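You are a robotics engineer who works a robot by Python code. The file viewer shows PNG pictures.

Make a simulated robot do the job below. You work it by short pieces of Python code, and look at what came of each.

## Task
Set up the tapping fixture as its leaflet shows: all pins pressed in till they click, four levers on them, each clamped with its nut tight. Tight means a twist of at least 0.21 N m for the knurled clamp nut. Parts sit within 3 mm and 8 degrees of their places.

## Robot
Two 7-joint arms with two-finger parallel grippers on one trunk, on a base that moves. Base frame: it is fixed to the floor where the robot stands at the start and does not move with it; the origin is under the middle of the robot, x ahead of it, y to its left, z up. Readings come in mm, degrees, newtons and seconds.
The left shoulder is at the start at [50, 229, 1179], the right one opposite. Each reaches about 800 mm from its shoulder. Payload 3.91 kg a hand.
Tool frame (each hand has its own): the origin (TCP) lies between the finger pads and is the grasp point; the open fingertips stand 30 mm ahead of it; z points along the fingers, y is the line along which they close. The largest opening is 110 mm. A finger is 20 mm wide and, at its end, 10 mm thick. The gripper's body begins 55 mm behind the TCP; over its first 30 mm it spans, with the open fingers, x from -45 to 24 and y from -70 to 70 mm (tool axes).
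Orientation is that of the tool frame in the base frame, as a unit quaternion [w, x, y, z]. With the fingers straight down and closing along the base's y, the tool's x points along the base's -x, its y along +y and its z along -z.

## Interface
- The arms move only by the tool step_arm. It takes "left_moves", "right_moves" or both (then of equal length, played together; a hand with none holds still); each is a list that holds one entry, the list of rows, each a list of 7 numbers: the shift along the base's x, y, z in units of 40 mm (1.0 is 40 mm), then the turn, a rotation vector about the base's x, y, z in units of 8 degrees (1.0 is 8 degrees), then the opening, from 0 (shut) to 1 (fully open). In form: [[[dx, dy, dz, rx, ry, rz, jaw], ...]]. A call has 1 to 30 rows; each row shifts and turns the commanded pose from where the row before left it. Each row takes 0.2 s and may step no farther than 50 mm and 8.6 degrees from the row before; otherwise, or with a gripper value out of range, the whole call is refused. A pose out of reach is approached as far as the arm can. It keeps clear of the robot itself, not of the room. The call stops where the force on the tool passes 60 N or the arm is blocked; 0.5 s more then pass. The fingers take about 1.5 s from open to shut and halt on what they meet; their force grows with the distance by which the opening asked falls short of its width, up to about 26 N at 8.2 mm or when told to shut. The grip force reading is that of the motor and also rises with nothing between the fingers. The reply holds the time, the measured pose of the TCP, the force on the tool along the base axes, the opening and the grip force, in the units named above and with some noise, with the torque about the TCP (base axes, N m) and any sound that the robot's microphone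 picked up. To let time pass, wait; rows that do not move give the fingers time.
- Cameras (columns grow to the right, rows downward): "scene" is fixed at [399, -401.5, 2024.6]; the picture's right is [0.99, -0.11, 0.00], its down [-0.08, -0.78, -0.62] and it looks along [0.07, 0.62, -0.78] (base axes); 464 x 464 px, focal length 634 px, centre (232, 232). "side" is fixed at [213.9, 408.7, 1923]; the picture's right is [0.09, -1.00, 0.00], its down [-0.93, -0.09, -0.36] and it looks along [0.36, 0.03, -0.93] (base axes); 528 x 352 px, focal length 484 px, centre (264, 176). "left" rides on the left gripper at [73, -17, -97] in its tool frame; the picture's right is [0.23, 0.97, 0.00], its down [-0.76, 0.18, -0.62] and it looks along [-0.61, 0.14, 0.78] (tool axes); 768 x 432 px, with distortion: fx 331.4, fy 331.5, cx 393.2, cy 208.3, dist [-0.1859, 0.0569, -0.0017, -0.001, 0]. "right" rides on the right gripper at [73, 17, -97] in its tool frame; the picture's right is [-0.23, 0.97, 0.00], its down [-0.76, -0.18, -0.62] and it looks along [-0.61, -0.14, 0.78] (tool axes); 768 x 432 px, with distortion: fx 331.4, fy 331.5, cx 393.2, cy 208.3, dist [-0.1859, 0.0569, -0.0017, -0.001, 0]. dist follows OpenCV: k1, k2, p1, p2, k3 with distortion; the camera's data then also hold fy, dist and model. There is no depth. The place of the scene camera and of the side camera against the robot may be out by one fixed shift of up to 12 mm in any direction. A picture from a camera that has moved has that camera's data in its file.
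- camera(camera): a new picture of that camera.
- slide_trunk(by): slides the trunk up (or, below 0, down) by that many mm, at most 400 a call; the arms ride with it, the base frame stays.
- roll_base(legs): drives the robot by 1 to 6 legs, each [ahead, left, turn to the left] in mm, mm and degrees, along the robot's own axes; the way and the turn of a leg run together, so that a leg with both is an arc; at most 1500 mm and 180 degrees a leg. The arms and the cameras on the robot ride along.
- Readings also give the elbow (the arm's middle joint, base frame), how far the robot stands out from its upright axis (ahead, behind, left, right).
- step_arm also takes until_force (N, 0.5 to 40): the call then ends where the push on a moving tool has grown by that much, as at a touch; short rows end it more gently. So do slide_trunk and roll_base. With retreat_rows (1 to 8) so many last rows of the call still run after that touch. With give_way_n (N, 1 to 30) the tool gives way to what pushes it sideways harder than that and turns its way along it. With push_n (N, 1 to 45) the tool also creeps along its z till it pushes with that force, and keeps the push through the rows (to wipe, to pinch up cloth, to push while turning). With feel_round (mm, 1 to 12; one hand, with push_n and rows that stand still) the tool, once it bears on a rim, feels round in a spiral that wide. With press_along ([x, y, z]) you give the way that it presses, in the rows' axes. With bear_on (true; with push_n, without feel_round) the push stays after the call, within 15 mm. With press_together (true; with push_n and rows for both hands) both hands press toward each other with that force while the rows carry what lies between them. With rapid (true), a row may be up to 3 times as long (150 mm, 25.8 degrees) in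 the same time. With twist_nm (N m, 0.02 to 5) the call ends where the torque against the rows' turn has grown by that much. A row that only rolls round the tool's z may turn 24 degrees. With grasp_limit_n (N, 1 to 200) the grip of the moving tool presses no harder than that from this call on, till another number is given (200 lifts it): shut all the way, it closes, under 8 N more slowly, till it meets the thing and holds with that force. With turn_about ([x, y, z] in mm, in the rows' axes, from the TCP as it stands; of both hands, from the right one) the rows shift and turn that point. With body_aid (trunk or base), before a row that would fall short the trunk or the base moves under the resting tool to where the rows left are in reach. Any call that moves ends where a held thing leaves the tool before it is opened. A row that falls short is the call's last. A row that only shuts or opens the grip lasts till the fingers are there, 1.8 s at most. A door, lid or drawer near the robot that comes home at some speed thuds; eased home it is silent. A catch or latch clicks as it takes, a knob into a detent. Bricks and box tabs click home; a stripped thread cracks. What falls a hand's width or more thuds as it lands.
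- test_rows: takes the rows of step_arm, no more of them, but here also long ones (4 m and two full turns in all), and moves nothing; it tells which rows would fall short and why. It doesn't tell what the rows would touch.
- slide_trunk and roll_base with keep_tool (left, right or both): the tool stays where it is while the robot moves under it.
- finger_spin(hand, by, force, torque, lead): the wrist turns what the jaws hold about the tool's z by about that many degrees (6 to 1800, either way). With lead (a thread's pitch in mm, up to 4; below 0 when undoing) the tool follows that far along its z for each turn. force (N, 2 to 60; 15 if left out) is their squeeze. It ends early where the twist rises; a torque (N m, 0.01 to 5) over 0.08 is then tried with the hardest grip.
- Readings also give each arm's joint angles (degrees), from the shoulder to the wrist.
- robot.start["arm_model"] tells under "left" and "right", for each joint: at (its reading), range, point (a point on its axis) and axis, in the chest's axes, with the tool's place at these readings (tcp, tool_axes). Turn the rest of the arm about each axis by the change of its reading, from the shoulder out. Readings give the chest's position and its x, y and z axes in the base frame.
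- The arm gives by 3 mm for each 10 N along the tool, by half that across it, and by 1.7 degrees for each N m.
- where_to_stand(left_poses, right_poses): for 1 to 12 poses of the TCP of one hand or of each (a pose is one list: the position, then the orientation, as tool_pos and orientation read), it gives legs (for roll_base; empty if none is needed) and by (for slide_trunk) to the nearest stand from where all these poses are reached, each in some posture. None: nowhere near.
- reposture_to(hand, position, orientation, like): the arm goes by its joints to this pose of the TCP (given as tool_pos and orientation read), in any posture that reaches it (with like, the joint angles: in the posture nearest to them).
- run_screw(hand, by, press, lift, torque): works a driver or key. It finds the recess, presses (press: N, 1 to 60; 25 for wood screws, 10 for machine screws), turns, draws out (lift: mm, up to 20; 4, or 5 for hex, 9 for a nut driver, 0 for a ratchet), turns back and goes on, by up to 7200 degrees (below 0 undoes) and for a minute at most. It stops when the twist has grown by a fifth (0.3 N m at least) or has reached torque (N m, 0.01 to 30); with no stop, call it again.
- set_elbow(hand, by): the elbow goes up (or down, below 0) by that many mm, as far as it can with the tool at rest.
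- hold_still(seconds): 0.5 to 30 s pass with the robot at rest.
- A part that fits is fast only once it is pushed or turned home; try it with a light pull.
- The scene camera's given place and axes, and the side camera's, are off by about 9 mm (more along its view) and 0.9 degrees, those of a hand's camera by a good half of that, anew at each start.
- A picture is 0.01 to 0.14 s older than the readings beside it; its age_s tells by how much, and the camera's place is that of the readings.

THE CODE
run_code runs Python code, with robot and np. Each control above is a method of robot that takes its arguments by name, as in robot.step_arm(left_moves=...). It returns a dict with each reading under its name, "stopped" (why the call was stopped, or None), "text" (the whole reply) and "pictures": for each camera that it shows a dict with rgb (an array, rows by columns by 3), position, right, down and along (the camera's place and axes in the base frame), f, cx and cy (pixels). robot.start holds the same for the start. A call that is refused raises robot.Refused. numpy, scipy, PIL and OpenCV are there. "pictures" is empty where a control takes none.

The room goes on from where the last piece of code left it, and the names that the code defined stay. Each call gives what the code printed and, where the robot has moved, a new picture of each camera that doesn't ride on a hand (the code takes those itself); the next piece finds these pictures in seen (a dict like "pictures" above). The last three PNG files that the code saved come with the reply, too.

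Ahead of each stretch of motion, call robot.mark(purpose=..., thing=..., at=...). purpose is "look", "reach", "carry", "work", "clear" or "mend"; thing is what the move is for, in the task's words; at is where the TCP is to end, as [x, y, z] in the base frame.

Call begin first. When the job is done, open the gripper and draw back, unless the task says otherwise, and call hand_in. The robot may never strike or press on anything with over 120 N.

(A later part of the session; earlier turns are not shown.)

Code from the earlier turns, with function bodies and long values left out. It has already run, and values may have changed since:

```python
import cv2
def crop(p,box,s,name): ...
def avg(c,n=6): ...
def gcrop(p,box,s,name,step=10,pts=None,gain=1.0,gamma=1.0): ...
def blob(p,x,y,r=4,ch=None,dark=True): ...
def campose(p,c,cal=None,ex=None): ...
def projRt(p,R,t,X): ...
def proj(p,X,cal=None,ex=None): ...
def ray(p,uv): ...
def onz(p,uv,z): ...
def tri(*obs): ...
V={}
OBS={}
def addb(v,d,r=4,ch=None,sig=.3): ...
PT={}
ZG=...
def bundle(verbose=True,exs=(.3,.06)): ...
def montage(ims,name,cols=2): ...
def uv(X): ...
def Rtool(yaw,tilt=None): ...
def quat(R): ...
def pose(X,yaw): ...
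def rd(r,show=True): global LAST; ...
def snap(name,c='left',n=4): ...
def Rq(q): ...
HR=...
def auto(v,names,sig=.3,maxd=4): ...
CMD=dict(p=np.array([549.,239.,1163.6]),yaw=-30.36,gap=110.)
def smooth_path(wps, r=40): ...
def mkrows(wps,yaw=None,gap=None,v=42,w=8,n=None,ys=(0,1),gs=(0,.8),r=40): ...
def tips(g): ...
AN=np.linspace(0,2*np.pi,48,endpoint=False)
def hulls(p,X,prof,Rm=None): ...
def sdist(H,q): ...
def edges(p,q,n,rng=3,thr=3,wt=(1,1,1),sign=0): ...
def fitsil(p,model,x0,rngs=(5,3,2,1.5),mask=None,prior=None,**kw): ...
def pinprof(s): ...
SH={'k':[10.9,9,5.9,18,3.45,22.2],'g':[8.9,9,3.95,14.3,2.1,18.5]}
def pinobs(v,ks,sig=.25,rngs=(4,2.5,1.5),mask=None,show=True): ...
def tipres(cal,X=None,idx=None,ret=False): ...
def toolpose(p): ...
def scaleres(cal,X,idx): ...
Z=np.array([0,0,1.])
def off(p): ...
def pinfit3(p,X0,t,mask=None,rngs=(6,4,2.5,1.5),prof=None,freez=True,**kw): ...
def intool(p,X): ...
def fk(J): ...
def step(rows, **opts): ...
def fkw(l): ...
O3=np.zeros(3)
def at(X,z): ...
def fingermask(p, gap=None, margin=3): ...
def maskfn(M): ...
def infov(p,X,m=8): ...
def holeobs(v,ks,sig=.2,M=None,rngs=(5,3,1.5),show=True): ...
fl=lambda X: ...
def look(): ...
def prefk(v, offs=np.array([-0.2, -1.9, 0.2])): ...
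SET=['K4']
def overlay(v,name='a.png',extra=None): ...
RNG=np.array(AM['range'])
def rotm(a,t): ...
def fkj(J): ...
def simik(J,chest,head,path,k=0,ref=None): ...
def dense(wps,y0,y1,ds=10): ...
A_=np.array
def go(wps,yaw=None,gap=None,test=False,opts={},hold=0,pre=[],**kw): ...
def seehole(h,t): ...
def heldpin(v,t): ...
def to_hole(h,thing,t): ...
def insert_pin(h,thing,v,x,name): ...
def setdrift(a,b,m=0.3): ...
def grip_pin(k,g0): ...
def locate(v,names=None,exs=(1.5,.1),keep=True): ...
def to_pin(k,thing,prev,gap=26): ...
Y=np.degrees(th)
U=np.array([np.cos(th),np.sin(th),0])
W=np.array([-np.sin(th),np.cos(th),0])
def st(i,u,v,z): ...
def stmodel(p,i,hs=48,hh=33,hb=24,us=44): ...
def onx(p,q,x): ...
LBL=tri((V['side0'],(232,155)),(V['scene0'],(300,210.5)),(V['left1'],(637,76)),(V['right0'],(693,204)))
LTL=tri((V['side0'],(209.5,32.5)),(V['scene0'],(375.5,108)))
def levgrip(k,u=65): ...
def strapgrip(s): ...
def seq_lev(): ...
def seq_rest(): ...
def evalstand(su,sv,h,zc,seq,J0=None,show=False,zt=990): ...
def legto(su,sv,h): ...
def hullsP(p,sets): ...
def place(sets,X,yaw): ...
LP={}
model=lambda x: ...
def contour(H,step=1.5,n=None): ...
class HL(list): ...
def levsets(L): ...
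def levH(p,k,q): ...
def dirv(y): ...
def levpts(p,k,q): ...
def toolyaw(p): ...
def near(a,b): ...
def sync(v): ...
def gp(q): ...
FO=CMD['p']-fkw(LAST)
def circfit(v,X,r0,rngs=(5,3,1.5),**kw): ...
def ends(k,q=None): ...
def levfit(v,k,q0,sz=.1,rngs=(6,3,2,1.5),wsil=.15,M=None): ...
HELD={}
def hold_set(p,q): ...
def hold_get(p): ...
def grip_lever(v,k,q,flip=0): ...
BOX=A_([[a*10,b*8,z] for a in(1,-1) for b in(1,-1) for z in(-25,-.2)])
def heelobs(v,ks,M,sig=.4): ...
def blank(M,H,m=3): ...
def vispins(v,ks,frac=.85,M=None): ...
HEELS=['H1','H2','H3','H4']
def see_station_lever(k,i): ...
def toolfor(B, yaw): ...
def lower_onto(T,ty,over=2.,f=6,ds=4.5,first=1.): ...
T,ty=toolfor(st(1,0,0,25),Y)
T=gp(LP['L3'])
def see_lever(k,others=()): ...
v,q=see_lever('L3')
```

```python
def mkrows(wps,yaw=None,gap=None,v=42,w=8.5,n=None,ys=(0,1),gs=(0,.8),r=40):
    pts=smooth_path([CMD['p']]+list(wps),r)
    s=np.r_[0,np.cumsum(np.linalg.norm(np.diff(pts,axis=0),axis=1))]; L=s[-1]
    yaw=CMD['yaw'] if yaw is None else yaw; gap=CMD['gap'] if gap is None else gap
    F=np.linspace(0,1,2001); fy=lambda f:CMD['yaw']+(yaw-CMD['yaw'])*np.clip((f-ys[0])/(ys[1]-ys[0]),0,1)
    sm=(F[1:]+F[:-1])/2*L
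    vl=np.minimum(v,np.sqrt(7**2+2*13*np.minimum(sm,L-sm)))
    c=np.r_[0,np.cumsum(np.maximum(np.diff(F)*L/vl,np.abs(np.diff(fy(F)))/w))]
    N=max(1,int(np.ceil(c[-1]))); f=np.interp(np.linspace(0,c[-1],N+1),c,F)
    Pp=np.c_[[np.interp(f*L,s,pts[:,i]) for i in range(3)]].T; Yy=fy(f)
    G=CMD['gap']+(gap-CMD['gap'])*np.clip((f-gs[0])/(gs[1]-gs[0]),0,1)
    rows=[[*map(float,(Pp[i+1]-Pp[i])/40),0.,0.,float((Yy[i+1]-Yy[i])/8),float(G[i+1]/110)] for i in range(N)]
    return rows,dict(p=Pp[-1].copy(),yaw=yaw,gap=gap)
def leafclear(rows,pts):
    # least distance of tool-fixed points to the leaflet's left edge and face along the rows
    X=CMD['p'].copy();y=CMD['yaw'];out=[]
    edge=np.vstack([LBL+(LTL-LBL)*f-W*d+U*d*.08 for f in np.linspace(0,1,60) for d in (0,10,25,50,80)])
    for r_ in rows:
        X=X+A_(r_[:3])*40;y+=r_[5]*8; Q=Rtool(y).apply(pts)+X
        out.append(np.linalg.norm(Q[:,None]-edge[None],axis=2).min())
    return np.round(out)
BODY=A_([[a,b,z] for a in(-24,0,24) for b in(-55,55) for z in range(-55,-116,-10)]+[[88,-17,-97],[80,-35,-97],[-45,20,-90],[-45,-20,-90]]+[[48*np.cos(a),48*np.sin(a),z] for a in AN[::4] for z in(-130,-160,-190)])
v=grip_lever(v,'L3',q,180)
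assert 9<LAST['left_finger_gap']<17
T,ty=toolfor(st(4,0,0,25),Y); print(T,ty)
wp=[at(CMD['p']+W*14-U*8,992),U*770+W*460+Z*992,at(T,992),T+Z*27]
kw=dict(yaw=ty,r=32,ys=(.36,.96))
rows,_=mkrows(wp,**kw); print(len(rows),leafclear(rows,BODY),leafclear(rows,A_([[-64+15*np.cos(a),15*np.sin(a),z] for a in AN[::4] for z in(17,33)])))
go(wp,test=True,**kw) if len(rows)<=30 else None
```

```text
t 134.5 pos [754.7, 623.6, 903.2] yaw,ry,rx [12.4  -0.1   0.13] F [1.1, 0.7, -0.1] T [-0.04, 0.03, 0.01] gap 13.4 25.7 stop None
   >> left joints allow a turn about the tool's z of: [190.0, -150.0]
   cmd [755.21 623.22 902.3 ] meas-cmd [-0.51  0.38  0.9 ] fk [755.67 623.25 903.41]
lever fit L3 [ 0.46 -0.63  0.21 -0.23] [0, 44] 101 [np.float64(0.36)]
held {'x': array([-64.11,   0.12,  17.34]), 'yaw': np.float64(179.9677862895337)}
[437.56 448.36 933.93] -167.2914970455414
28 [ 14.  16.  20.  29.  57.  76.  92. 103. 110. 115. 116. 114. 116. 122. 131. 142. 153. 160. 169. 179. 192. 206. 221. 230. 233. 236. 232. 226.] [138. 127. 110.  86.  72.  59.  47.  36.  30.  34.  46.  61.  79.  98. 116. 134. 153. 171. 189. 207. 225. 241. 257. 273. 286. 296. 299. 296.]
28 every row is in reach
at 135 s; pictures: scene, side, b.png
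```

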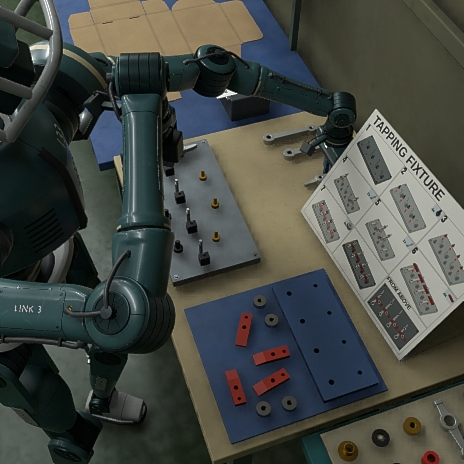

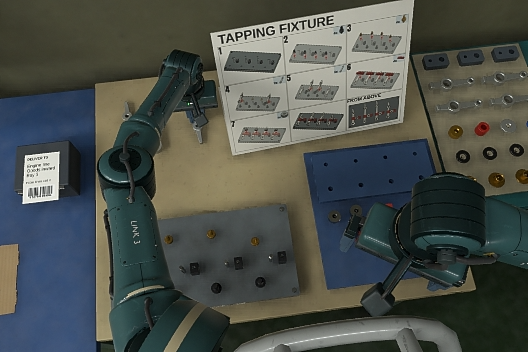

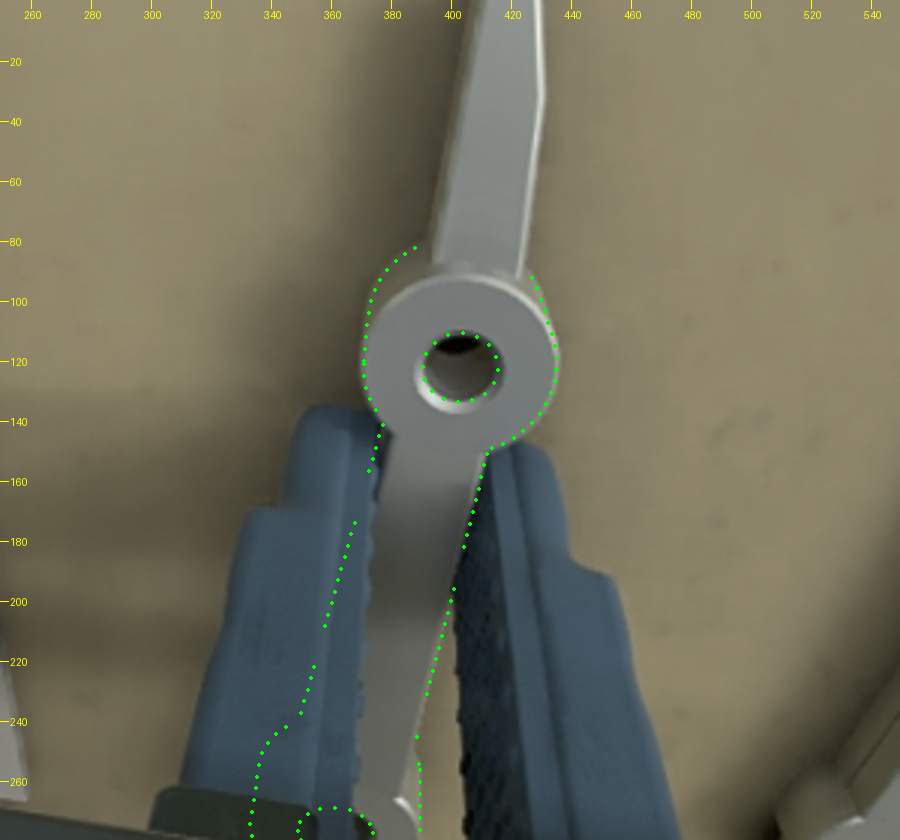

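```python
robot.mark(purpose='carry',thing='second short lever',at=fl(T))
go(wp,**kw)
SET.remove('K1');SET.remove('G1')
def heelobs(v,ks,M,sig=.4):
    p=V[v]; mk=maskfn(M)
    for k in ks:
        if not infov(p,PT[k],25) or np.linalg.norm(PT[k]-p['position'])>300: continue
        model=lambda x:[hullsP(p,place([BOX],PT[k]+[x[0],x[1],0],Y))]
        c=contour(model([0,0])[0])[0]
        if mk(c).mean()<.7: continue
        x,E,r=fitsil(p,model,[0,0],rngs=(5,3,1.5),mask=mk,sign=1,thr=2.5)
        if len(E)>.4*len(c): OBS[(v,k)]=(proj(p,PT[k]+[x[0],x[1],0])[0],sig)
v,q=see_station_lever('L3',4)
```

```text
t 140.6 pos [437.2, 448.8, 959.1] yaw,ry,rx [-167.14   -0.23    0.03] F [-0.5, 0.3, -1.7] T [0.0, -0.05, 0.0] gap 13.4 26.0 stop None
   >> left joints allow a turn about the tool's z of: [100.0, -250.0]
   cmd [437.56 448.36 960.93] meas-cmd [-0.36  0.44 -1.83] J [75.5, 63.0, -103.9, 132.1, 66.2, -75.2, -74.3]
locate left38 ['K3', 'K2', 'H2', 'H3'] maxres 0.81 tool [437.26 448.52 958.73] true-cmd [-0.3   0.15 -2.2 ] true-meas [ 0.06 -0.28 -0.37] true-fk [-1.25 -0.56 -0.99]
lever fit L3 [-0.21 -0.21  0.03  0.18] [0, 44] 12 [np.float64(0.39)]
big hole off [-0.43 -0.03 48.54] small hole off [-0.53  0.34 48.56]
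at 141 s; pictures: scene, side, a.png
```

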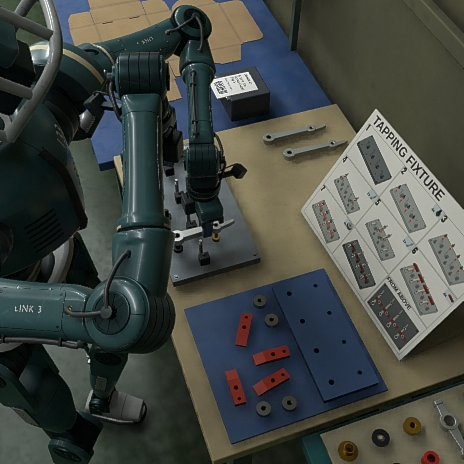

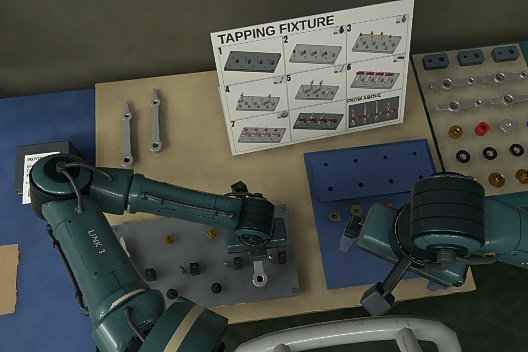

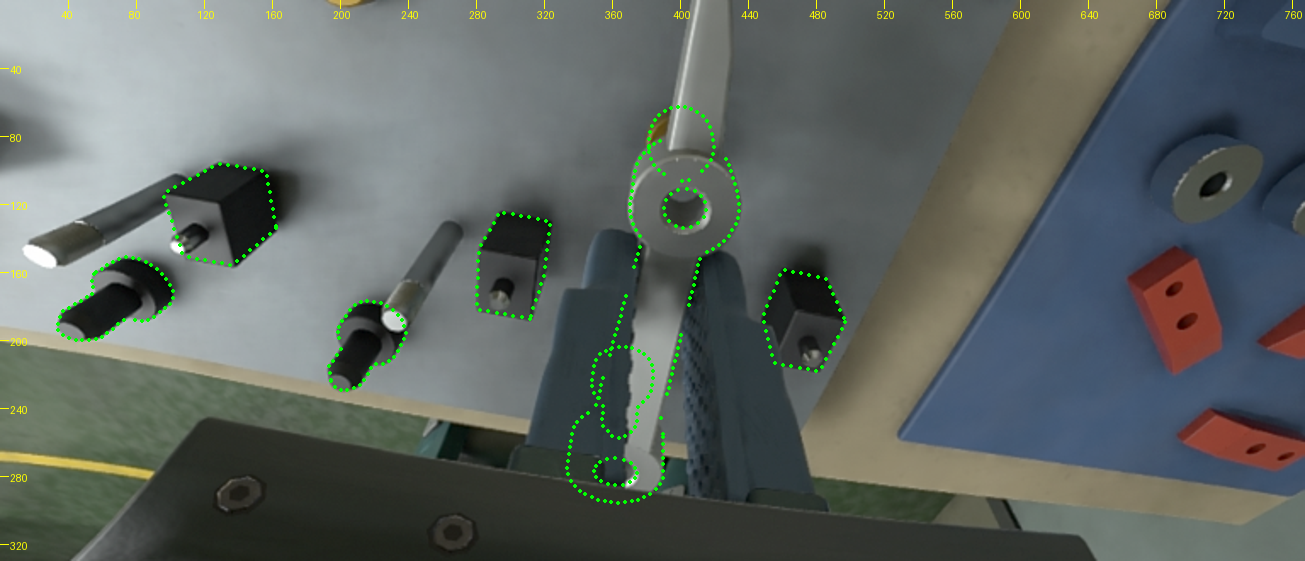

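```python
r=lower_onto(T,ty,over=3,f=8)
v,q=see_station_lever('L3',4); print(T)
```

```text
correction [ 0.26 -0.21 -1.  ] -0.0874065640208812 26.801943505139093
t 142.2 pos [438.6, 448.9, 933.9] yaw,ry,rx [-167.14   -0.23    0.03] F [0.6, -0.2, 4.6] T [-0.01, 0.13, -0.01] gap 13.4 25.6 stop None
   >> left joints allow a turn about the tool's z of: [100.0, -250.0]
   cmd [437.56 448.36 930.93] meas-cmd [1.04 0.54 2.97] fk [438.25 449.76 934.26]
locate left39 ['K3', 'H2', 'H3'] maxres 0.87 tool [437.54 448.78 933.71] true-cmd [-0.02  0.41  2.78] true-meas [-1.06 -0.12 -0.19] true-fk [-0.71 -0.98 -0.55]
lever fit L3 [ 0.06 -0.72  0.06  0.58] [3, 33] 0 [np.float64(0.43), np.float64(0.37)]
big hole off [ 0.03 -0.49 23.63] small hole off [-0.08  0.61 23.65]
[437.56 448.36 933.93]
at 142 s; pictures: scene, side, a.png
```

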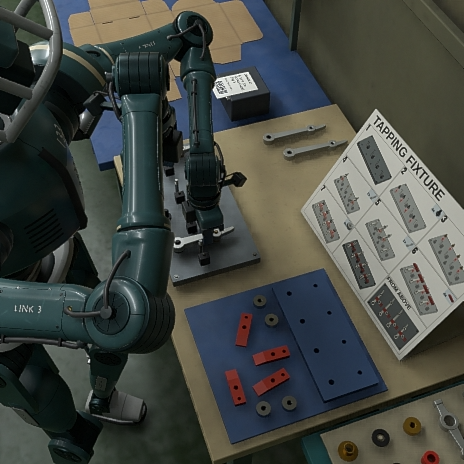

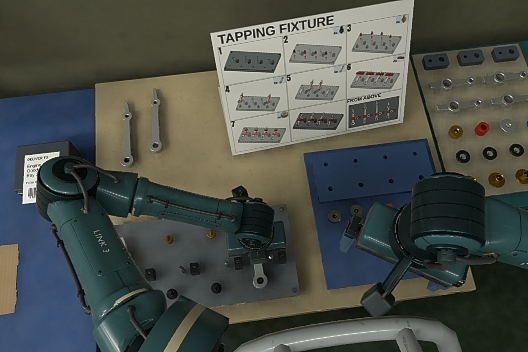

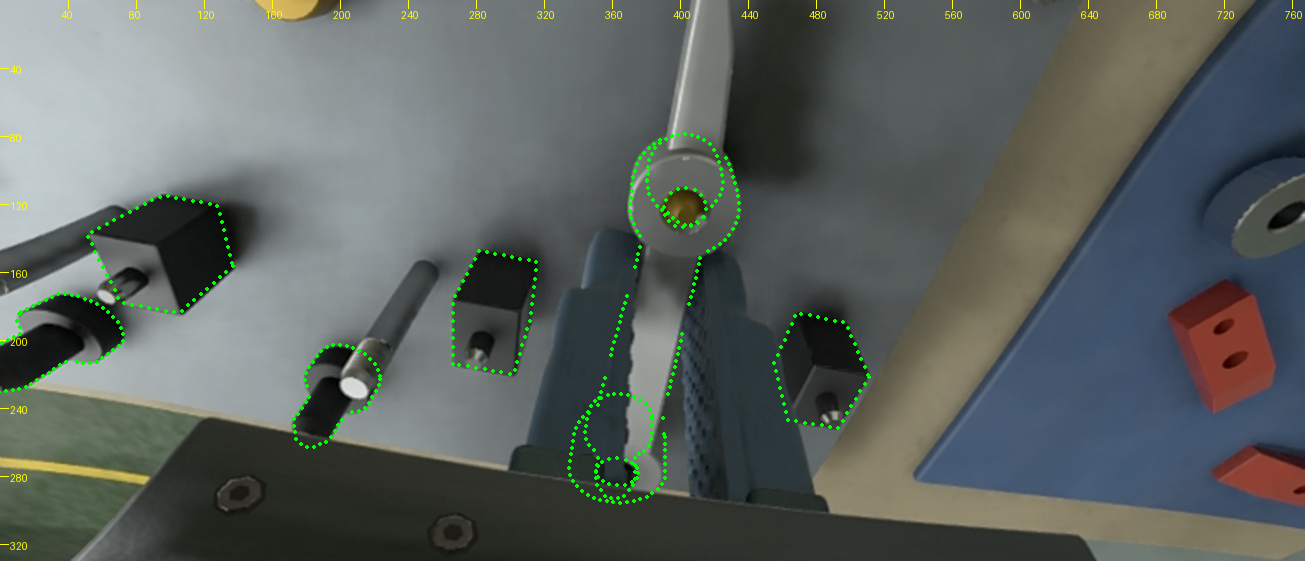

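```python
def release(thing,gap=22,dz=1.5):
    robot.mark(purpose='clear',thing=thing,at=fl(at(CMD['p'],992)))
    step([(Z*dz,0,gap)]); CMD['p']=fkw(LAST)+FO
SET.remove('K4');SET.remove('G4')
release('second short lever')
T=gp(LP['L2'])
robot.mark(purpose='reach',thing='first long lever',at=fl(T))
go([at(CMD['p'],990),at(T,975),T+Z*9],yaw=LP['L2'][3],gap=34,gs=(.15,.6),r=30,ys=(.09,.9))
v,q=see_lever('L2')
```

```text
t 143.0 pos [438.5, 448.9, 933.6] yaw,ry,rx [-167.14   -0.23    0.03] F [-0.1, -0.9, 0.1] T [-0.04, 0.0, 0.04] gap 21.5 0.0 stop None
   >> left joints allow a turn about the tool's z of: [100.0, -250.0]
   cmd [437.54 448.78 935.21] meas-cmd [ 0.96  0.12 -1.61] fk [437.97 449.15 934.34]
t 148.6 pos [733.8, 719.5, 910.6] yaw,ry,rx [ 9.87  0.21 -0.25] F [0.1, 0.5, -0.5] T [0.02, -0.02, -0.02] gap 33.6 0.1 stop None
   >> left joints allow a turn about the tool's z of: [180.0, -160.0]
   cmd [733.72 719.7  911.2 ] meas-cmd [ 0.08 -0.2  -0.6 ] J [68.0, 54.4, -89.7, 36.1, 97.1, -69.5, 10.0]
lever fit L2 [1.11 1.22 0.58 0.04] [45, 30] 190 [np.float64(0.1), np.float64(0.23)]
grip in tool [-0.92  1.16  8.51] 0.28545852415658146
at 149 s; pictures: scene, side, a.png
```

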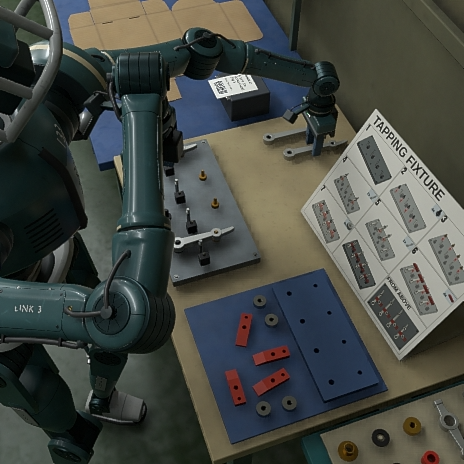

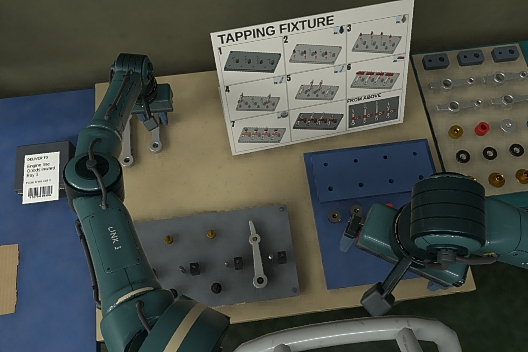

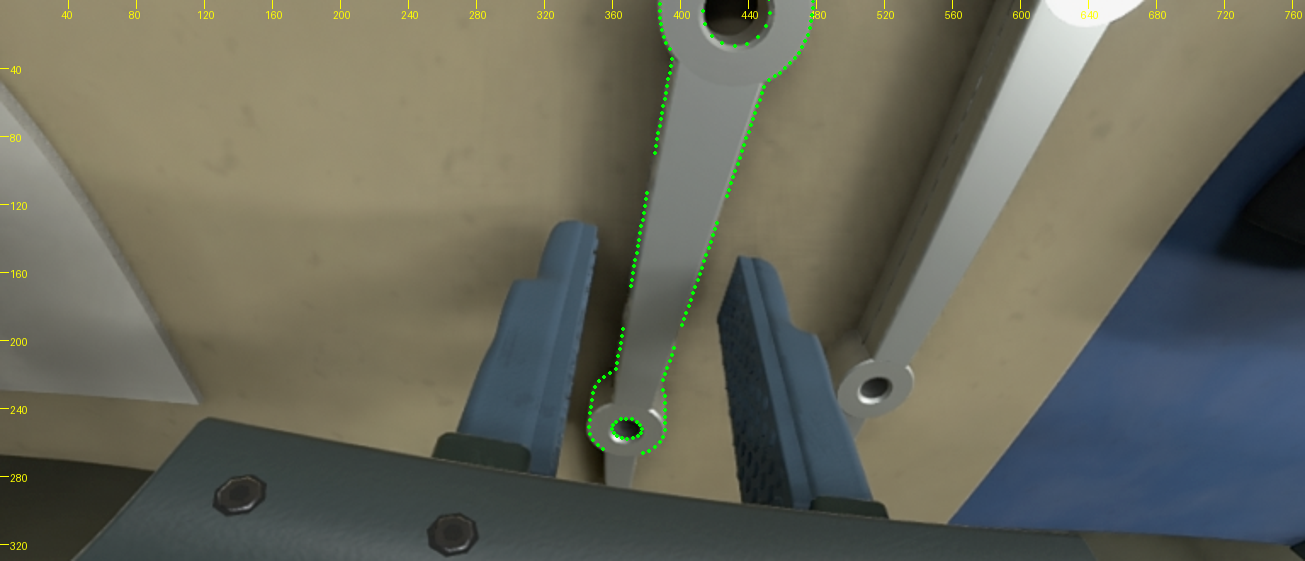

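```python
v=grip_lever(v,'L2',q)
assert 10<LAST['left_finger_gap']<18
T,ty=toolfor(st(3,0,0,25),Y); print(T,ty)
robot.mark(purpose='carry',thing='first long lever',at=fl(T))
go([at(CMD['p'],980),at(T,990),T+Z*28],yaw=ty,r=30,ys=(.1,.85))
v,q=see_station_lever('L2',3)
```

```text
t 149.8 pos [733.7, 720.5, 902.7] yaw,ry,rx [10.21  0.1  -0.12] F [0.2, 0.2, 1.5] T [0.04, 0.05, 0.0] gap 14.7 25.9 stop None
   >> left joints allow a turn about the tool's z of: [180.0, -160.0]
   cmd [734.83 720.96 902.78] meas-cmd [-1.13 -0.46 -0.08] fk [734.71 721.73 903.58]
lever fit L2 [-0.43  0.27 -0.12 -0.14] [47, 4] 159 [np.float64(0.09), np.float64(0.13)]
held {'x': array([64.07,  0.33, 17.33]), 'yaw': np.float64(-0.2908771723310508)}
[417.36 538.01 933.93] 12.967166416323344
t 153.0 pos [416.0, 537.7, 961.0] yaw,ry,rx [12.97  0.23 -0.03] F [0.2, 0.4, 0.0] T [0.04, -0.04, 0.0] gap 14.7 25.3 stop None
   >> left joints allow a turn about the tool's z of: [260.0, -80.0]
   cmd [417.36 538.01 961.93] meas-cmd [-1.36 -0.31 -0.93] J [64.8, 84.5, -97.2, 138.7, 63.3, -71.2, 91.5]
locate left42 ['K2', 'G2', 'H1', 'H2', 'H3', 'H4'] maxres 1.04 tool [417.69 538.02 960.24] true-cmd [ 0.33  0.01 -1.69] true-meas [ 1.69  0.32 -0.76] true-fk [ 0.3 -0.4 -1. ]
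lever fit L2 [-0.    0.03 -0.08  0.07] [46, 6] 17 [np.float64(0.1), np.float64(0.26)]
big hole off [ 0.27 -0.03 50.46] small hole off [ 0.21  0.09 50.5 ]
at 153 s; pictures: scene, side, b.png, a.png
```

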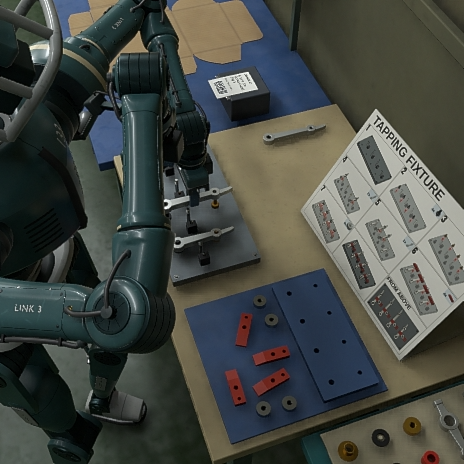

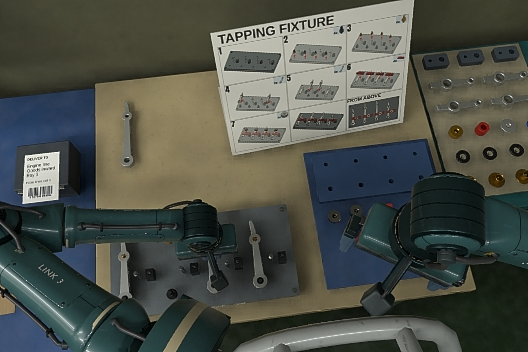

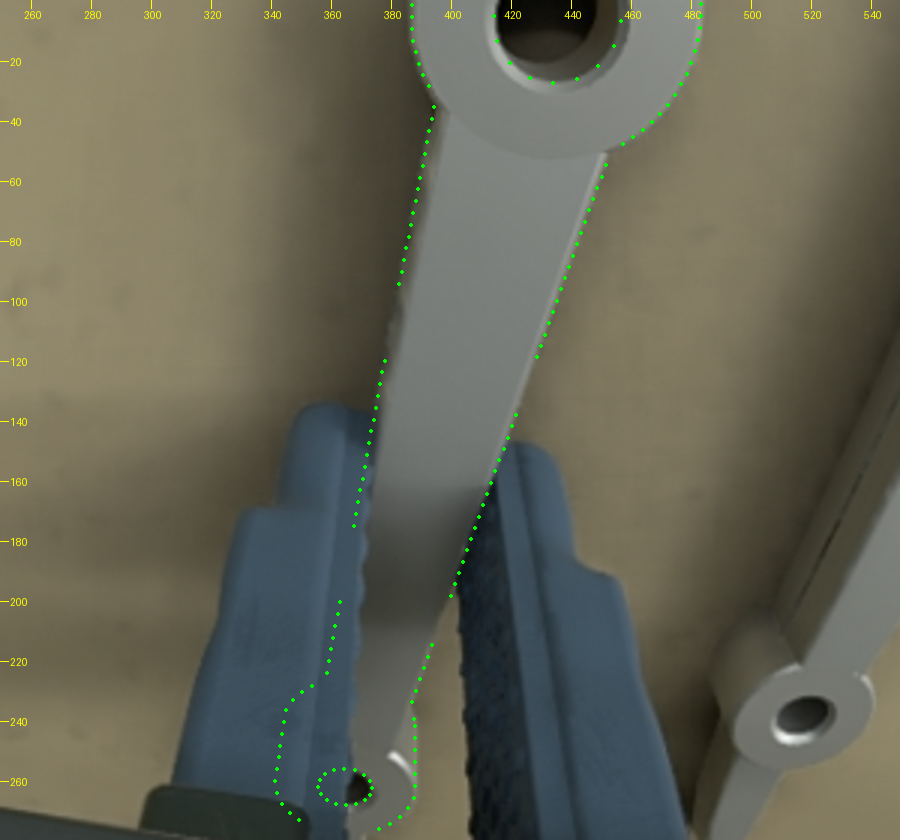

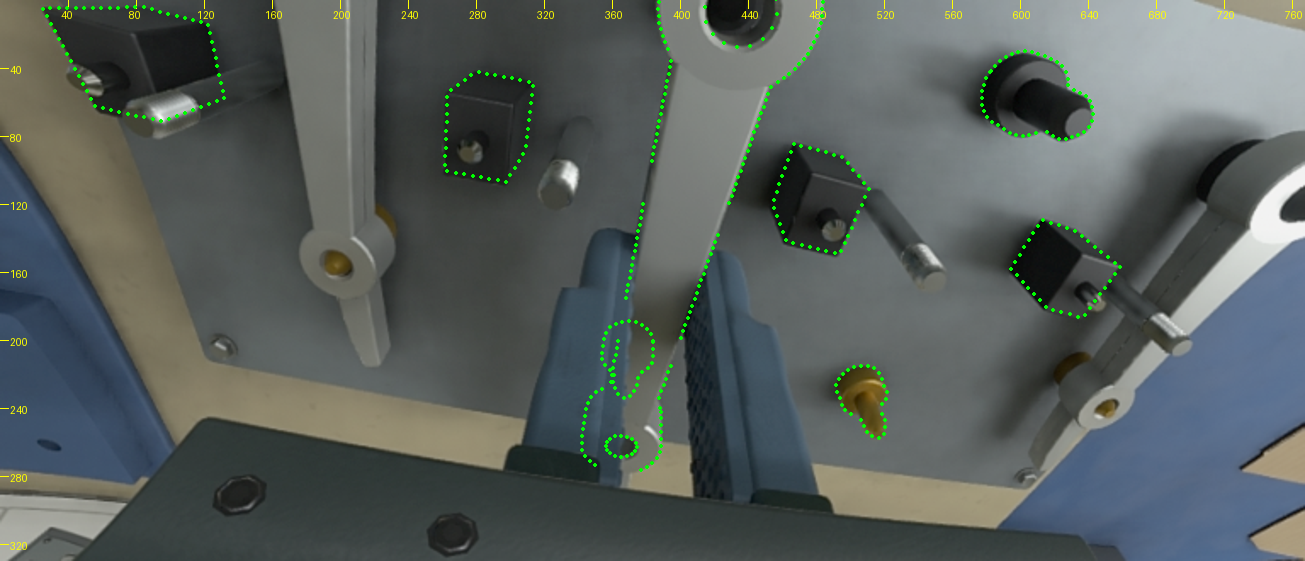

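```python
r=lower_onto(T,ty,over=3,f=8)
v,q=see_station_lever('L2',3); print(T); overlay(v,'b.png')
assert abs(CMD['p'][2]-T[2])<1.3
SET.remove('K3');SET.remove('G3')
release('first long lever')
T=gp(LP['L1'])
robot.mark(purpose='reach',thing='second long lever',at=fl(T))
go([at(CMD['p'],990),at(T,965),T+Z*9],yaw=LP['L1'][3],gap=34,gs=(.15,.6),r=30,ys=(.1,.9))
v,q=see_lever('L1')
```

```text
correction [-0.32  0.06 -1.  ] 0.002131729799657478 28.30982663757038
t 155.4 pos [416.9, 539.3, 934.4] yaw,ry,rx [12.97  0.34 -0.04] F [-0.4, 0.7, 0.7] T [0.03, 0.07, 0.06] gap 14.7 25.6 stop stopped in row 8 (left hand): the force on the tool changed by as much as was asked; the commanded pose now lies on the row's line, as far along as the tool got
   >> left joints allow a turn about the tool's z of: [260.0, -80.0] | stopped in row 8 (left hand): the force on the tool changed by as much as was asked; the commanded pose now lies on the row's line, as far along as the tool got
   cmd [416.9 539.3 934.4] meas-cmd [0. 0. 0.] fk [418.62 538.73 935.13]
locate left43 ['K2', 'G2', 'H1', 'H2', 'H3'] maxres 1.22 tool [418.69 537.95 934.03] true-cmd [ 1.79 -1.35 -0.37] true-meas [ 1.79 -1.35 -0.37] true-fk [ 0.07 -0.77 -1.1 ]
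lever fit L2 [ 0.62 -1.14 -0.13  1.19] [36, 8] 0 [np.float64(0.59), np.float64(0.23)]
big hole off [ 1.54 -1.58 24.34] small hole off [ 1.45  0.88 24.38]
[417.36 538.01 933.93]
t 156.0 pos [418.6, 535.8, 934.3] yaw,ry,rx [12.97  0.34 -0.04] F [0.2, -0.2, 0.6] T [0.01, -0.02, 0.01] gap 21.8 0.0 stop None
   >> left joints allow a turn about the tool's z of: [260.0, -80.0]
   cmd [418.69 537.95 935.53] meas-cmd [-0.09 -2.15 -1.23] fk [419.6 537.1 936.4]
t 159.3 pos [690.5, 781.8, 911.7] yaw,ry,rx [10.91  0.01  0.11] F [0.1, 0.6, 1.0] T [0.0, 0.0, -0.02] gap 33.5 0.0 stop None
   >> left joints allow a turn about the tool's z of: [180.0, -160.0]
   cmd [690.76 780.74 911.2 ] meas-cmd [-0.26  1.06  0.5 ] J [67.7, 66.5, -95.1, 46.9, 101.5, -65.4, 8.9]
lever fit L1 [0.81 0.33 0.2  0.22] [45, 30] 196 [np.float64(0.15), np.float64(0.31)]
grip in tool [-1.56 -0.55  8.76] 0.19073425634772434
at 159 s; pictures: scene, side, b.png, a.png
```

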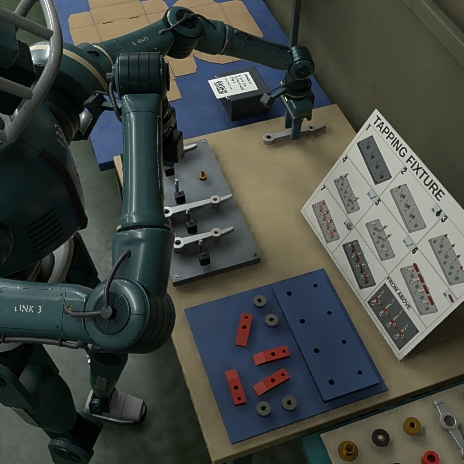

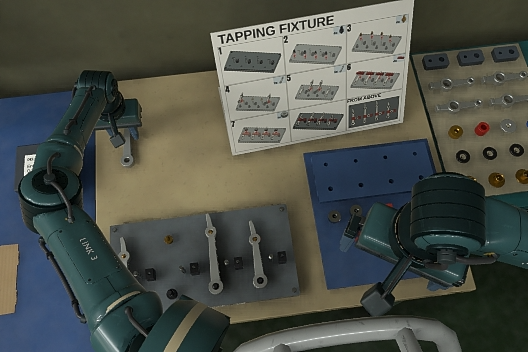

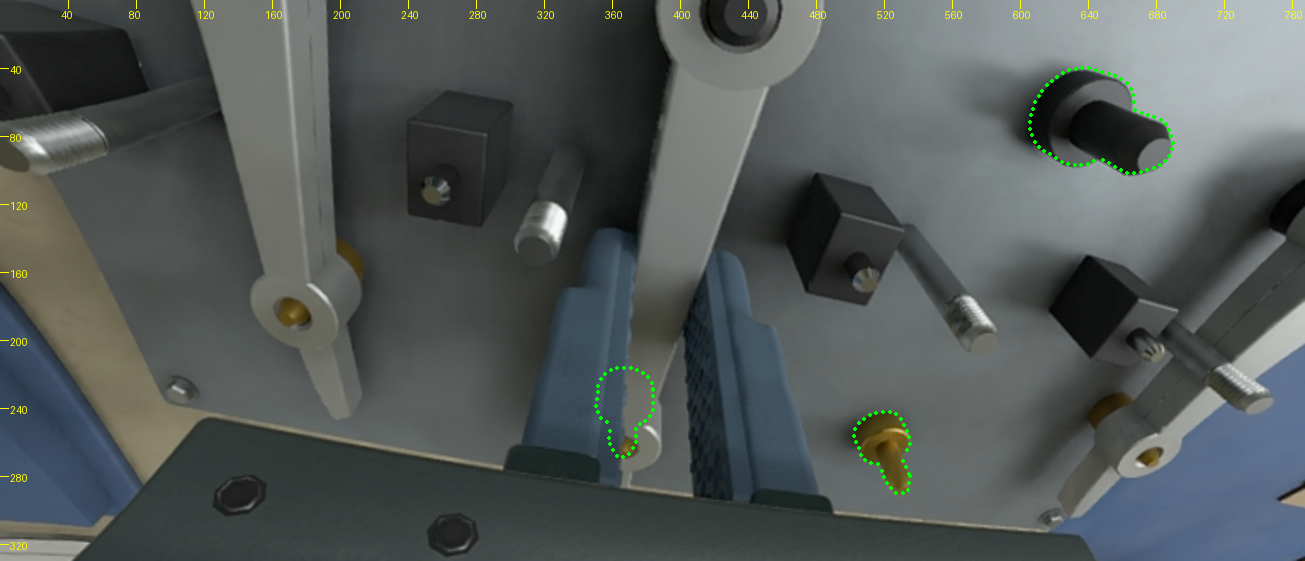

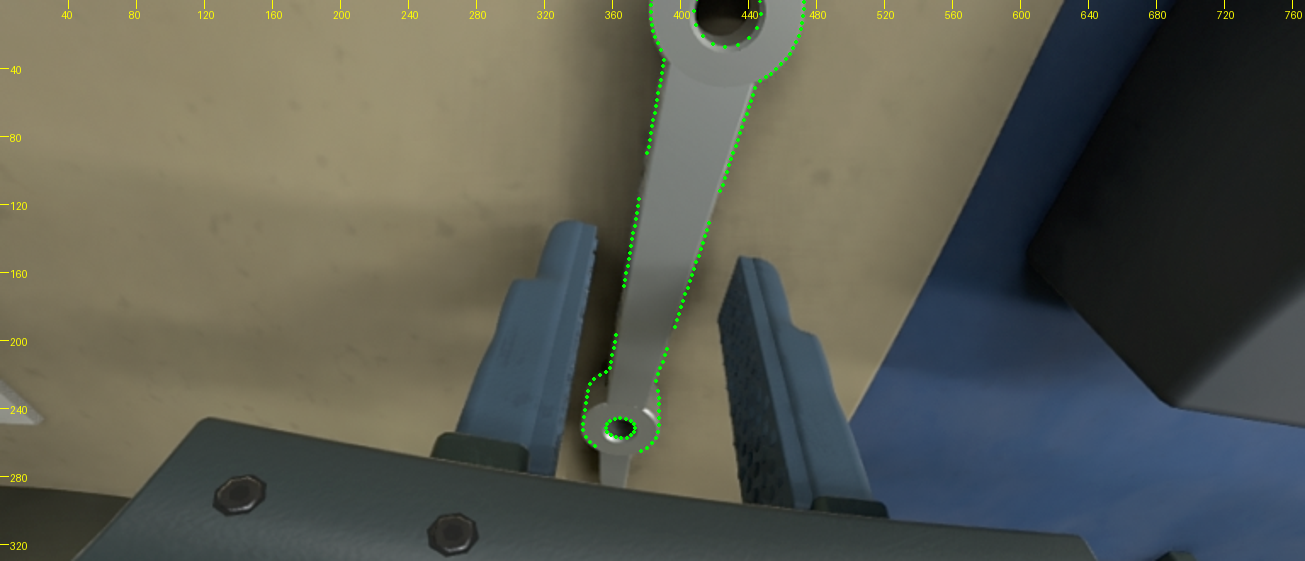

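```python
v=grip_lever(v,'L1',q)
assert 10<LAST['left_finger_gap']<18
T,ty=toolfor(st(2,0,0,25),Y); print(T,ty)
robot.mark(purpose='carry',thing='second long lever',at=fl(T))
go([at(CMD['p'],980),at(T,990),T+Z*28],yaw=ty,r=30,ys=(.1,.85))
v,q=see_station_lever('L1',2)
```

```text
t 160.5 pos [691.9, 781.4, 902.6] yaw,ry,rx [10.91  0.01  0.11] F [-0.5, -0.8, 0.0] T [-0.05, 0.03, 0.02] gap 15.1 25.5 stop None
   >> left joints allow a turn about the tool's z of: [180.0, -160.0]
   cmd [691.52 781.3  902.4 ] meas-cmd [0.38 0.1  0.2 ] fk [692.02 782.42 903.84]
lever fit L1 [-0.04  0.58 -0.21  0.16] [45, 6] 157 [np.float64(0.08), np.float64(0.44)]
held {'x': array([64.37, -0.  , 17.81]), 'yaw': np.float64(0.28779118187057406)}
[397.52 627.52 934.42] 12.38849806212172
t 163.5 pos [396.0, 627.5, 964.0] yaw,ry,rx [12.74 -0.01 -0.11] F [1.0, -0.1, -2.3] T [0.0, -0.02, -0.04] gap 15.1 25.8 stop None
   >> left joints allow a turn about the tool's z of: [240.0, -100.0]
   cmd [397.52 627.52 962.42] meas-cmd [-1.52 -0.02  1.58] J [68.6, 105.6, -105.3, 139.2, 64.8, -62.7, 71.4]
locate left46 ['H1', 'H2', 'H3'] maxres 0.17 tool [397.19 628.23 962.72] true-cmd [-0.34  0.72  0.3 ] true-meas [ 1.19  0.73 -1.28] true-fk [ 0.51  0.16 -0.73]
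lever fit L1 [-0.    0.01 -0.   -0.1 ] [43, 8] 17 [np.float64(0.09), np.float64(0.29)]
big hole off [-0.14  0.47 52.17] small hole off [-0.13  0.9  52.15]
at 164 s; pictures: scene, side, b.png, a.png
```

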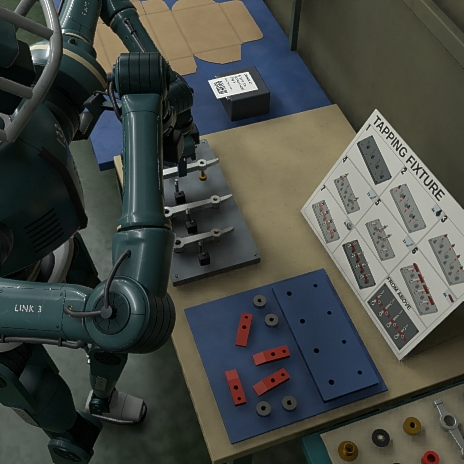

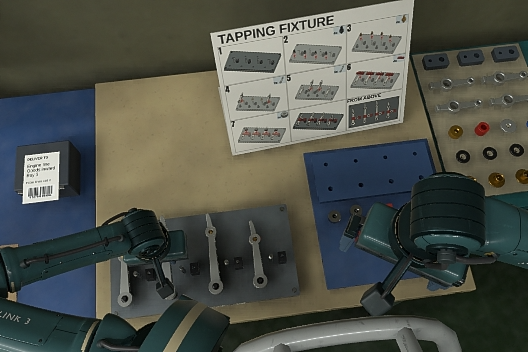

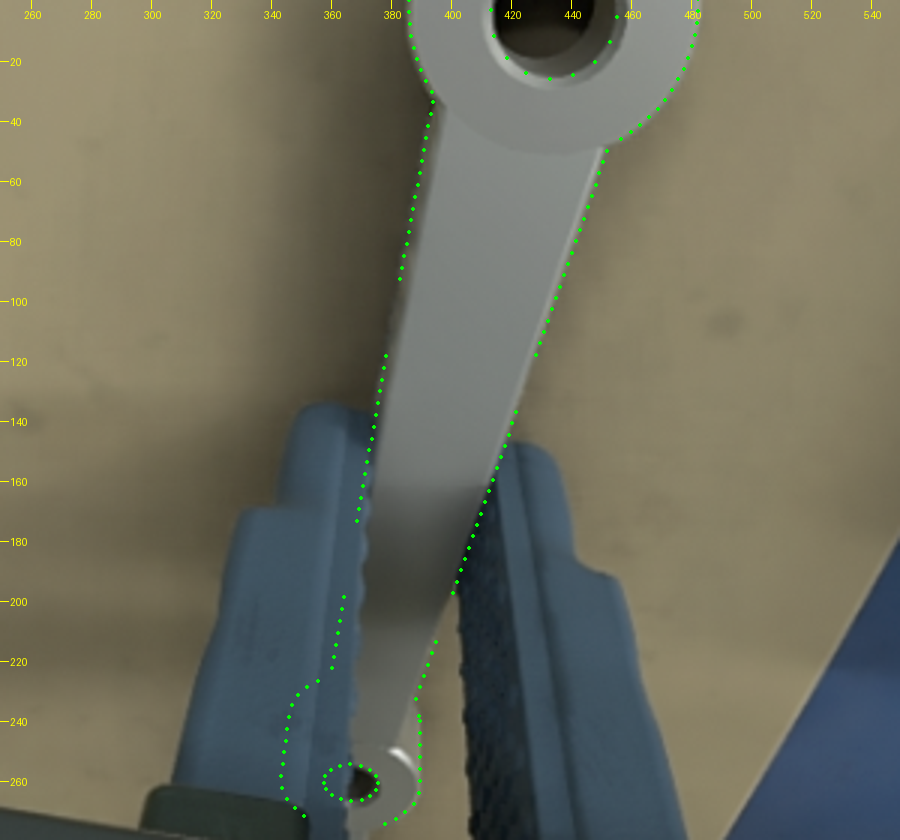

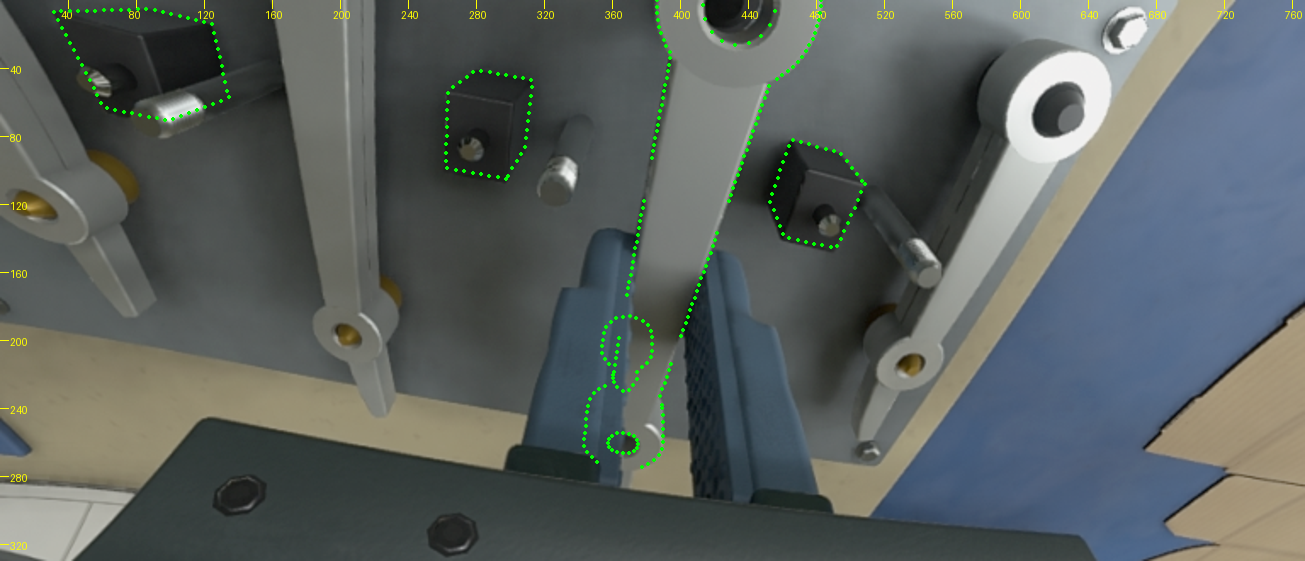

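```python
HELD['yaw']=.1; T,ty=toolfor(st(2,0,0,25),Y); CMD['p'][2]-=.4
r=lower_onto(T,ty,over=2.7,f=8)
v,q=see_station_lever('L1',2); print(T)
SET.remove('K2');SET.remove('G2'); overlay(v,'a.png')
def seq_rest():
    o=[]
    for s,i in zip('DCBA',(1,2,3,4)):
        X,y=strapgrip(s); o+=[(X,near(y+180,0)),(st(i,44,-28,58),Y-90)]
    for s,i in zip('1234',(1,2,3,4)): o+=[(at(PT['N'+s],905),Y-60),(st(i,44,-28,80),Y-60)]
    return o
def evalstand2(su,sv,h,zc=1279,zt=998,show=False):
    seq=seq_rest(); A=rotm(Z,np.radians(h))
    c=U*su+W*sv-A@[50,229,0]; c[2]=zc
    RHp=A_([c+A@[287+a,23+b,zz] for a,b,zz in [(0,62,2),(0,-62,2),(0,70,87),(-24,55,87),(24,55,87),(-88,17,120),(0,45,222)]])
    cur,y=st(3,60,0,110),Y
    J=simik(LAST['left_joint angles'],c,h,[(cur,y)]*5)[-1,:7]; ms=[];dm=[]
    for X,yy in seq:
        o=simik(J,c,h,dense([cur,at(cur,zt),at(X,zt),X],y,yy,25)); J=o[-1,:7];cur=X;y=yy
        m=np.minimum(o[:,:7]-RNG[:,0],RNG[:,1]-o[:,:7]).min(0); ms.append(np.r_[m,o[:,7].min()])
        d=[]
        for j in o[::2]:
            pt=fkj(j[:7])[3]@A.T+c; S_=np.vstack([pt[3]+(pt[5]-pt[3])*f for f in np.linspace(0,1,8)]+[pt[1]+(pt[3]-pt[1])*f for f in np.linspace(.4,1,5)])
            d.append(np.linalg.norm(S_[:,None]-RHp[None],axis=2).min())
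        dm.append(min(d))
        if show: print('   ',o[-1].round(0),m.round(0),round(min(d)))
    return uv(c),np.min(ms,0).round(0),round(min(dm))
for a in [(280,380,-20),(280,330,-20),(270,300,-25),(280,350,-28),(250,280,-25),(260,250,-28),(245,195,-30)]: print(a,*evalstand2(*a))
```

```text
correction [ 0.17 -0.56 -1.  ] -0.08179949470431325 29.59804225143348
t 165.9 pos [396.8, 627.0, 934.8] yaw,ry,rx [12.29 -0.24 -0.09] F [-0.1, 0.3, 0.7] T [0.03, -0.08, 0.05] gap 15.1 26.1 stop stopped in row 8 (left hand): the force on the tool changed by as much as was asked; the commanded pose now lies on the row's line, as far along as the tool got
   >> left joints allow a turn about the tool's z of: [250.0, -100.0] | stopped in row 8 (left hand): the force on the tool changed by as much as was asked; the commanded pose now lies on the row's line, as far along as the tool got
   cmd [396.8 627.  934.8] meas-cmd [0. 0. 0.] fk [397.36 628.71 934.64]
locate left47 ['H1', 'H2'] maxres 1.14 tool [397.03 628.21 934.26] true-cmd [ 0.23  1.21 -0.54] true-meas [ 0.23  1.21 -0.54] true-fk [-0.33 -0.49 -0.38]
lever fit L1 [1.19 0.56 0.05 0.51] [33, 10] 0 [np.float64(0.53), np.float64(0.2)]
big hole off [ 1.02  0.91 23.65] small hole off [ 1.02  1.9  23.63]
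[397.48 627.72 934.42]
(280, 380, -20) [ 114.28  214.24 1279.  ] [  91.   17.   36.    3.   80.   30.   11. 1169.] 124
(280, 330, -20) [ 114.28  164.24 1279.  ] [  93.   15.   35.    2.   75.   28.   12. 1166.] 122
(270, 300, -25) [  90.46  149.31 1279.  ] [  95.   12.   33.    4.   69.   26.   14. 1159.] 143
(280, 350, -28) [  92.82  208.91 1279.  ] [  93.    9.   32.    2.   75.   29.   10. 1168.] 148
(250, 280, -25) [  70.46  129.31 1279.  ] [  96.   14.   33.    7.   65.   25.   20. 1154.] 159
(260, 250, -28) [  72.82  108.91 1279.  ] [  94.   10.   30.    5.   61.   23.   19. 1146.] 165
(245, 195, -30) [  53.01   60.53 1279.  ] [  89.   11.   28.    7.   52.   21.   27. 1136.] 204
at 166 s; pictures: scene, side, a.png
```

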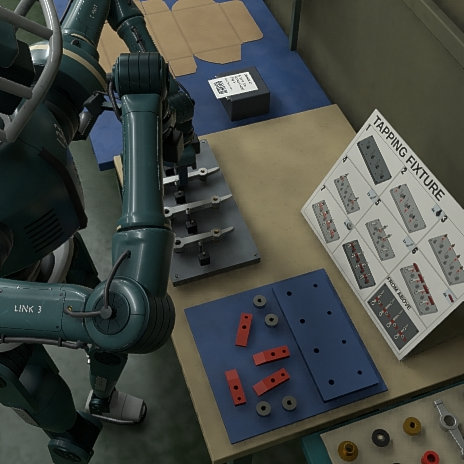

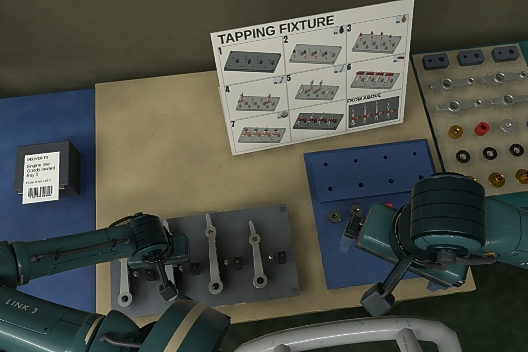

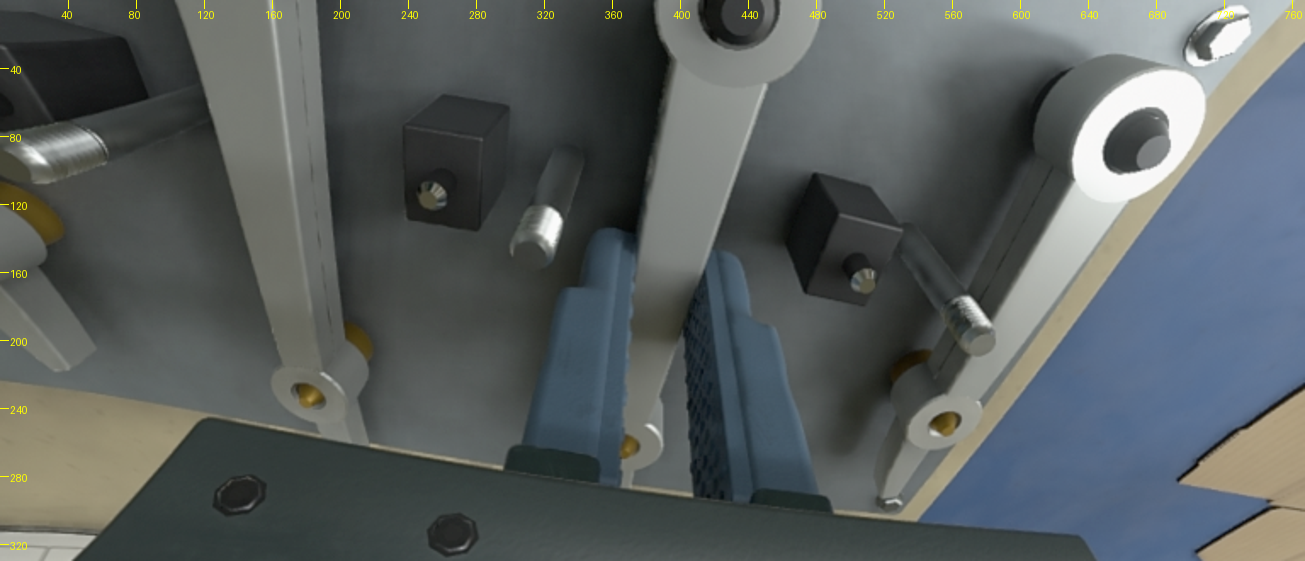

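```python
print(evalstand2(245,265,-25))
release('second long lever')
TD,yD=strapgrip('D')
robot.mark(purpose='reach',thing='first strap',at=fl(TD))
go([at(CMD['p'],995),at(CMD['p']+U*45-W*20,1005)],yaw=40,gap=38,gs=(.25,.9),r=30,ys=(.4,1))
lg=legto(245,265,-25); print(lg)
r=rd(robot.roll_base(legs=[lg])); print(r['left_joint angles'],r['chest position'])
v=look(); p=V[v]; p['ex']=np.zeros(6)
HR.update({s+'m':4.5 for s in 'ABCD'});HR.update({s+'e':3.55 for s in 'ABCD'})
STR=[s+e for s in 'ABCD' for e in 'me']
holeobs(v,STR); heelobs(v,HEELS,fingermask(p),sig=.8); locate(v); sync(v); FO=CMD['p']-fkw(LAST)
gcrop(p,(0,0,768,330),2,'a.png',20,pts=proj(p,[PT[k] for k in STR+ZG['nut']]),gamma=.8)
```

```text
(array([  65.46,  114.31, 1279.  ]), array([  95.,   15.,   33.,    8.,   63.,   25.,   22., 1150.]), 163)
t 166.6 pos [398.1, 627.7, 936.2] yaw,ry,rx [12.29 -0.24 -0.09] F [-0.1, 0.0, 0.6] T [0.01, -0.04, 0.0] gap 22.1 0.0 stop None
   >> left joints allow a turn about the tool's z of: [250.0, -100.0]
   cmd [397.03 628.21 935.76] meas-cmd [ 1.07 -0.51  0.44] fk [397.5  628.51 936.22]
t 168.2 pos [445.5, 618.8, 1005.9] yaw,ry,rx [40.24  0.36 -0.01] F [-0.5, 0.6, -0.7] T [0.01, -0.01, -0.07] gap 37.2 0.1 stop None
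   >> left joints allow a turn about the tool's z of: [260.0, -70.0]
   cmd [ 445.63  618.22 1005.  ] meas-cmd [-0.13  0.58  0.9 ] J [72.5, 101.3, -94.1, 134.4, 77.5, -72.7, 94.9]
[46.716847414020485, -210.44762596681224, -5.238644586861543]
t 170.8 pos [430.2, 370.3, 1004.9] yaw,ry,rx [34.91  0.25  0.04] F [0.8, 0.2, 0.3] T [-0.04, 0.02, 0.0] gap 37.2 0.0 stop None
[72.5, 101.4, -94.2, 134.6, 77.3, -72.6, 94.8] [36.7, 123.3, 1278.2]
left48 De [ 0.23 -0.81 -0.01] 24 0.01 
locate left48 ['De', 'H3', 'H4'] maxres 0.63 tool [ 429.94  368.81 1005.97] true-cmd [ -15.69 -249.41    0.97] true-meas [-0.26 -1.49  1.07] true-fk [-0.58 -0.01  1.21]
at 171 s; pictures: scene, side, a.png
```

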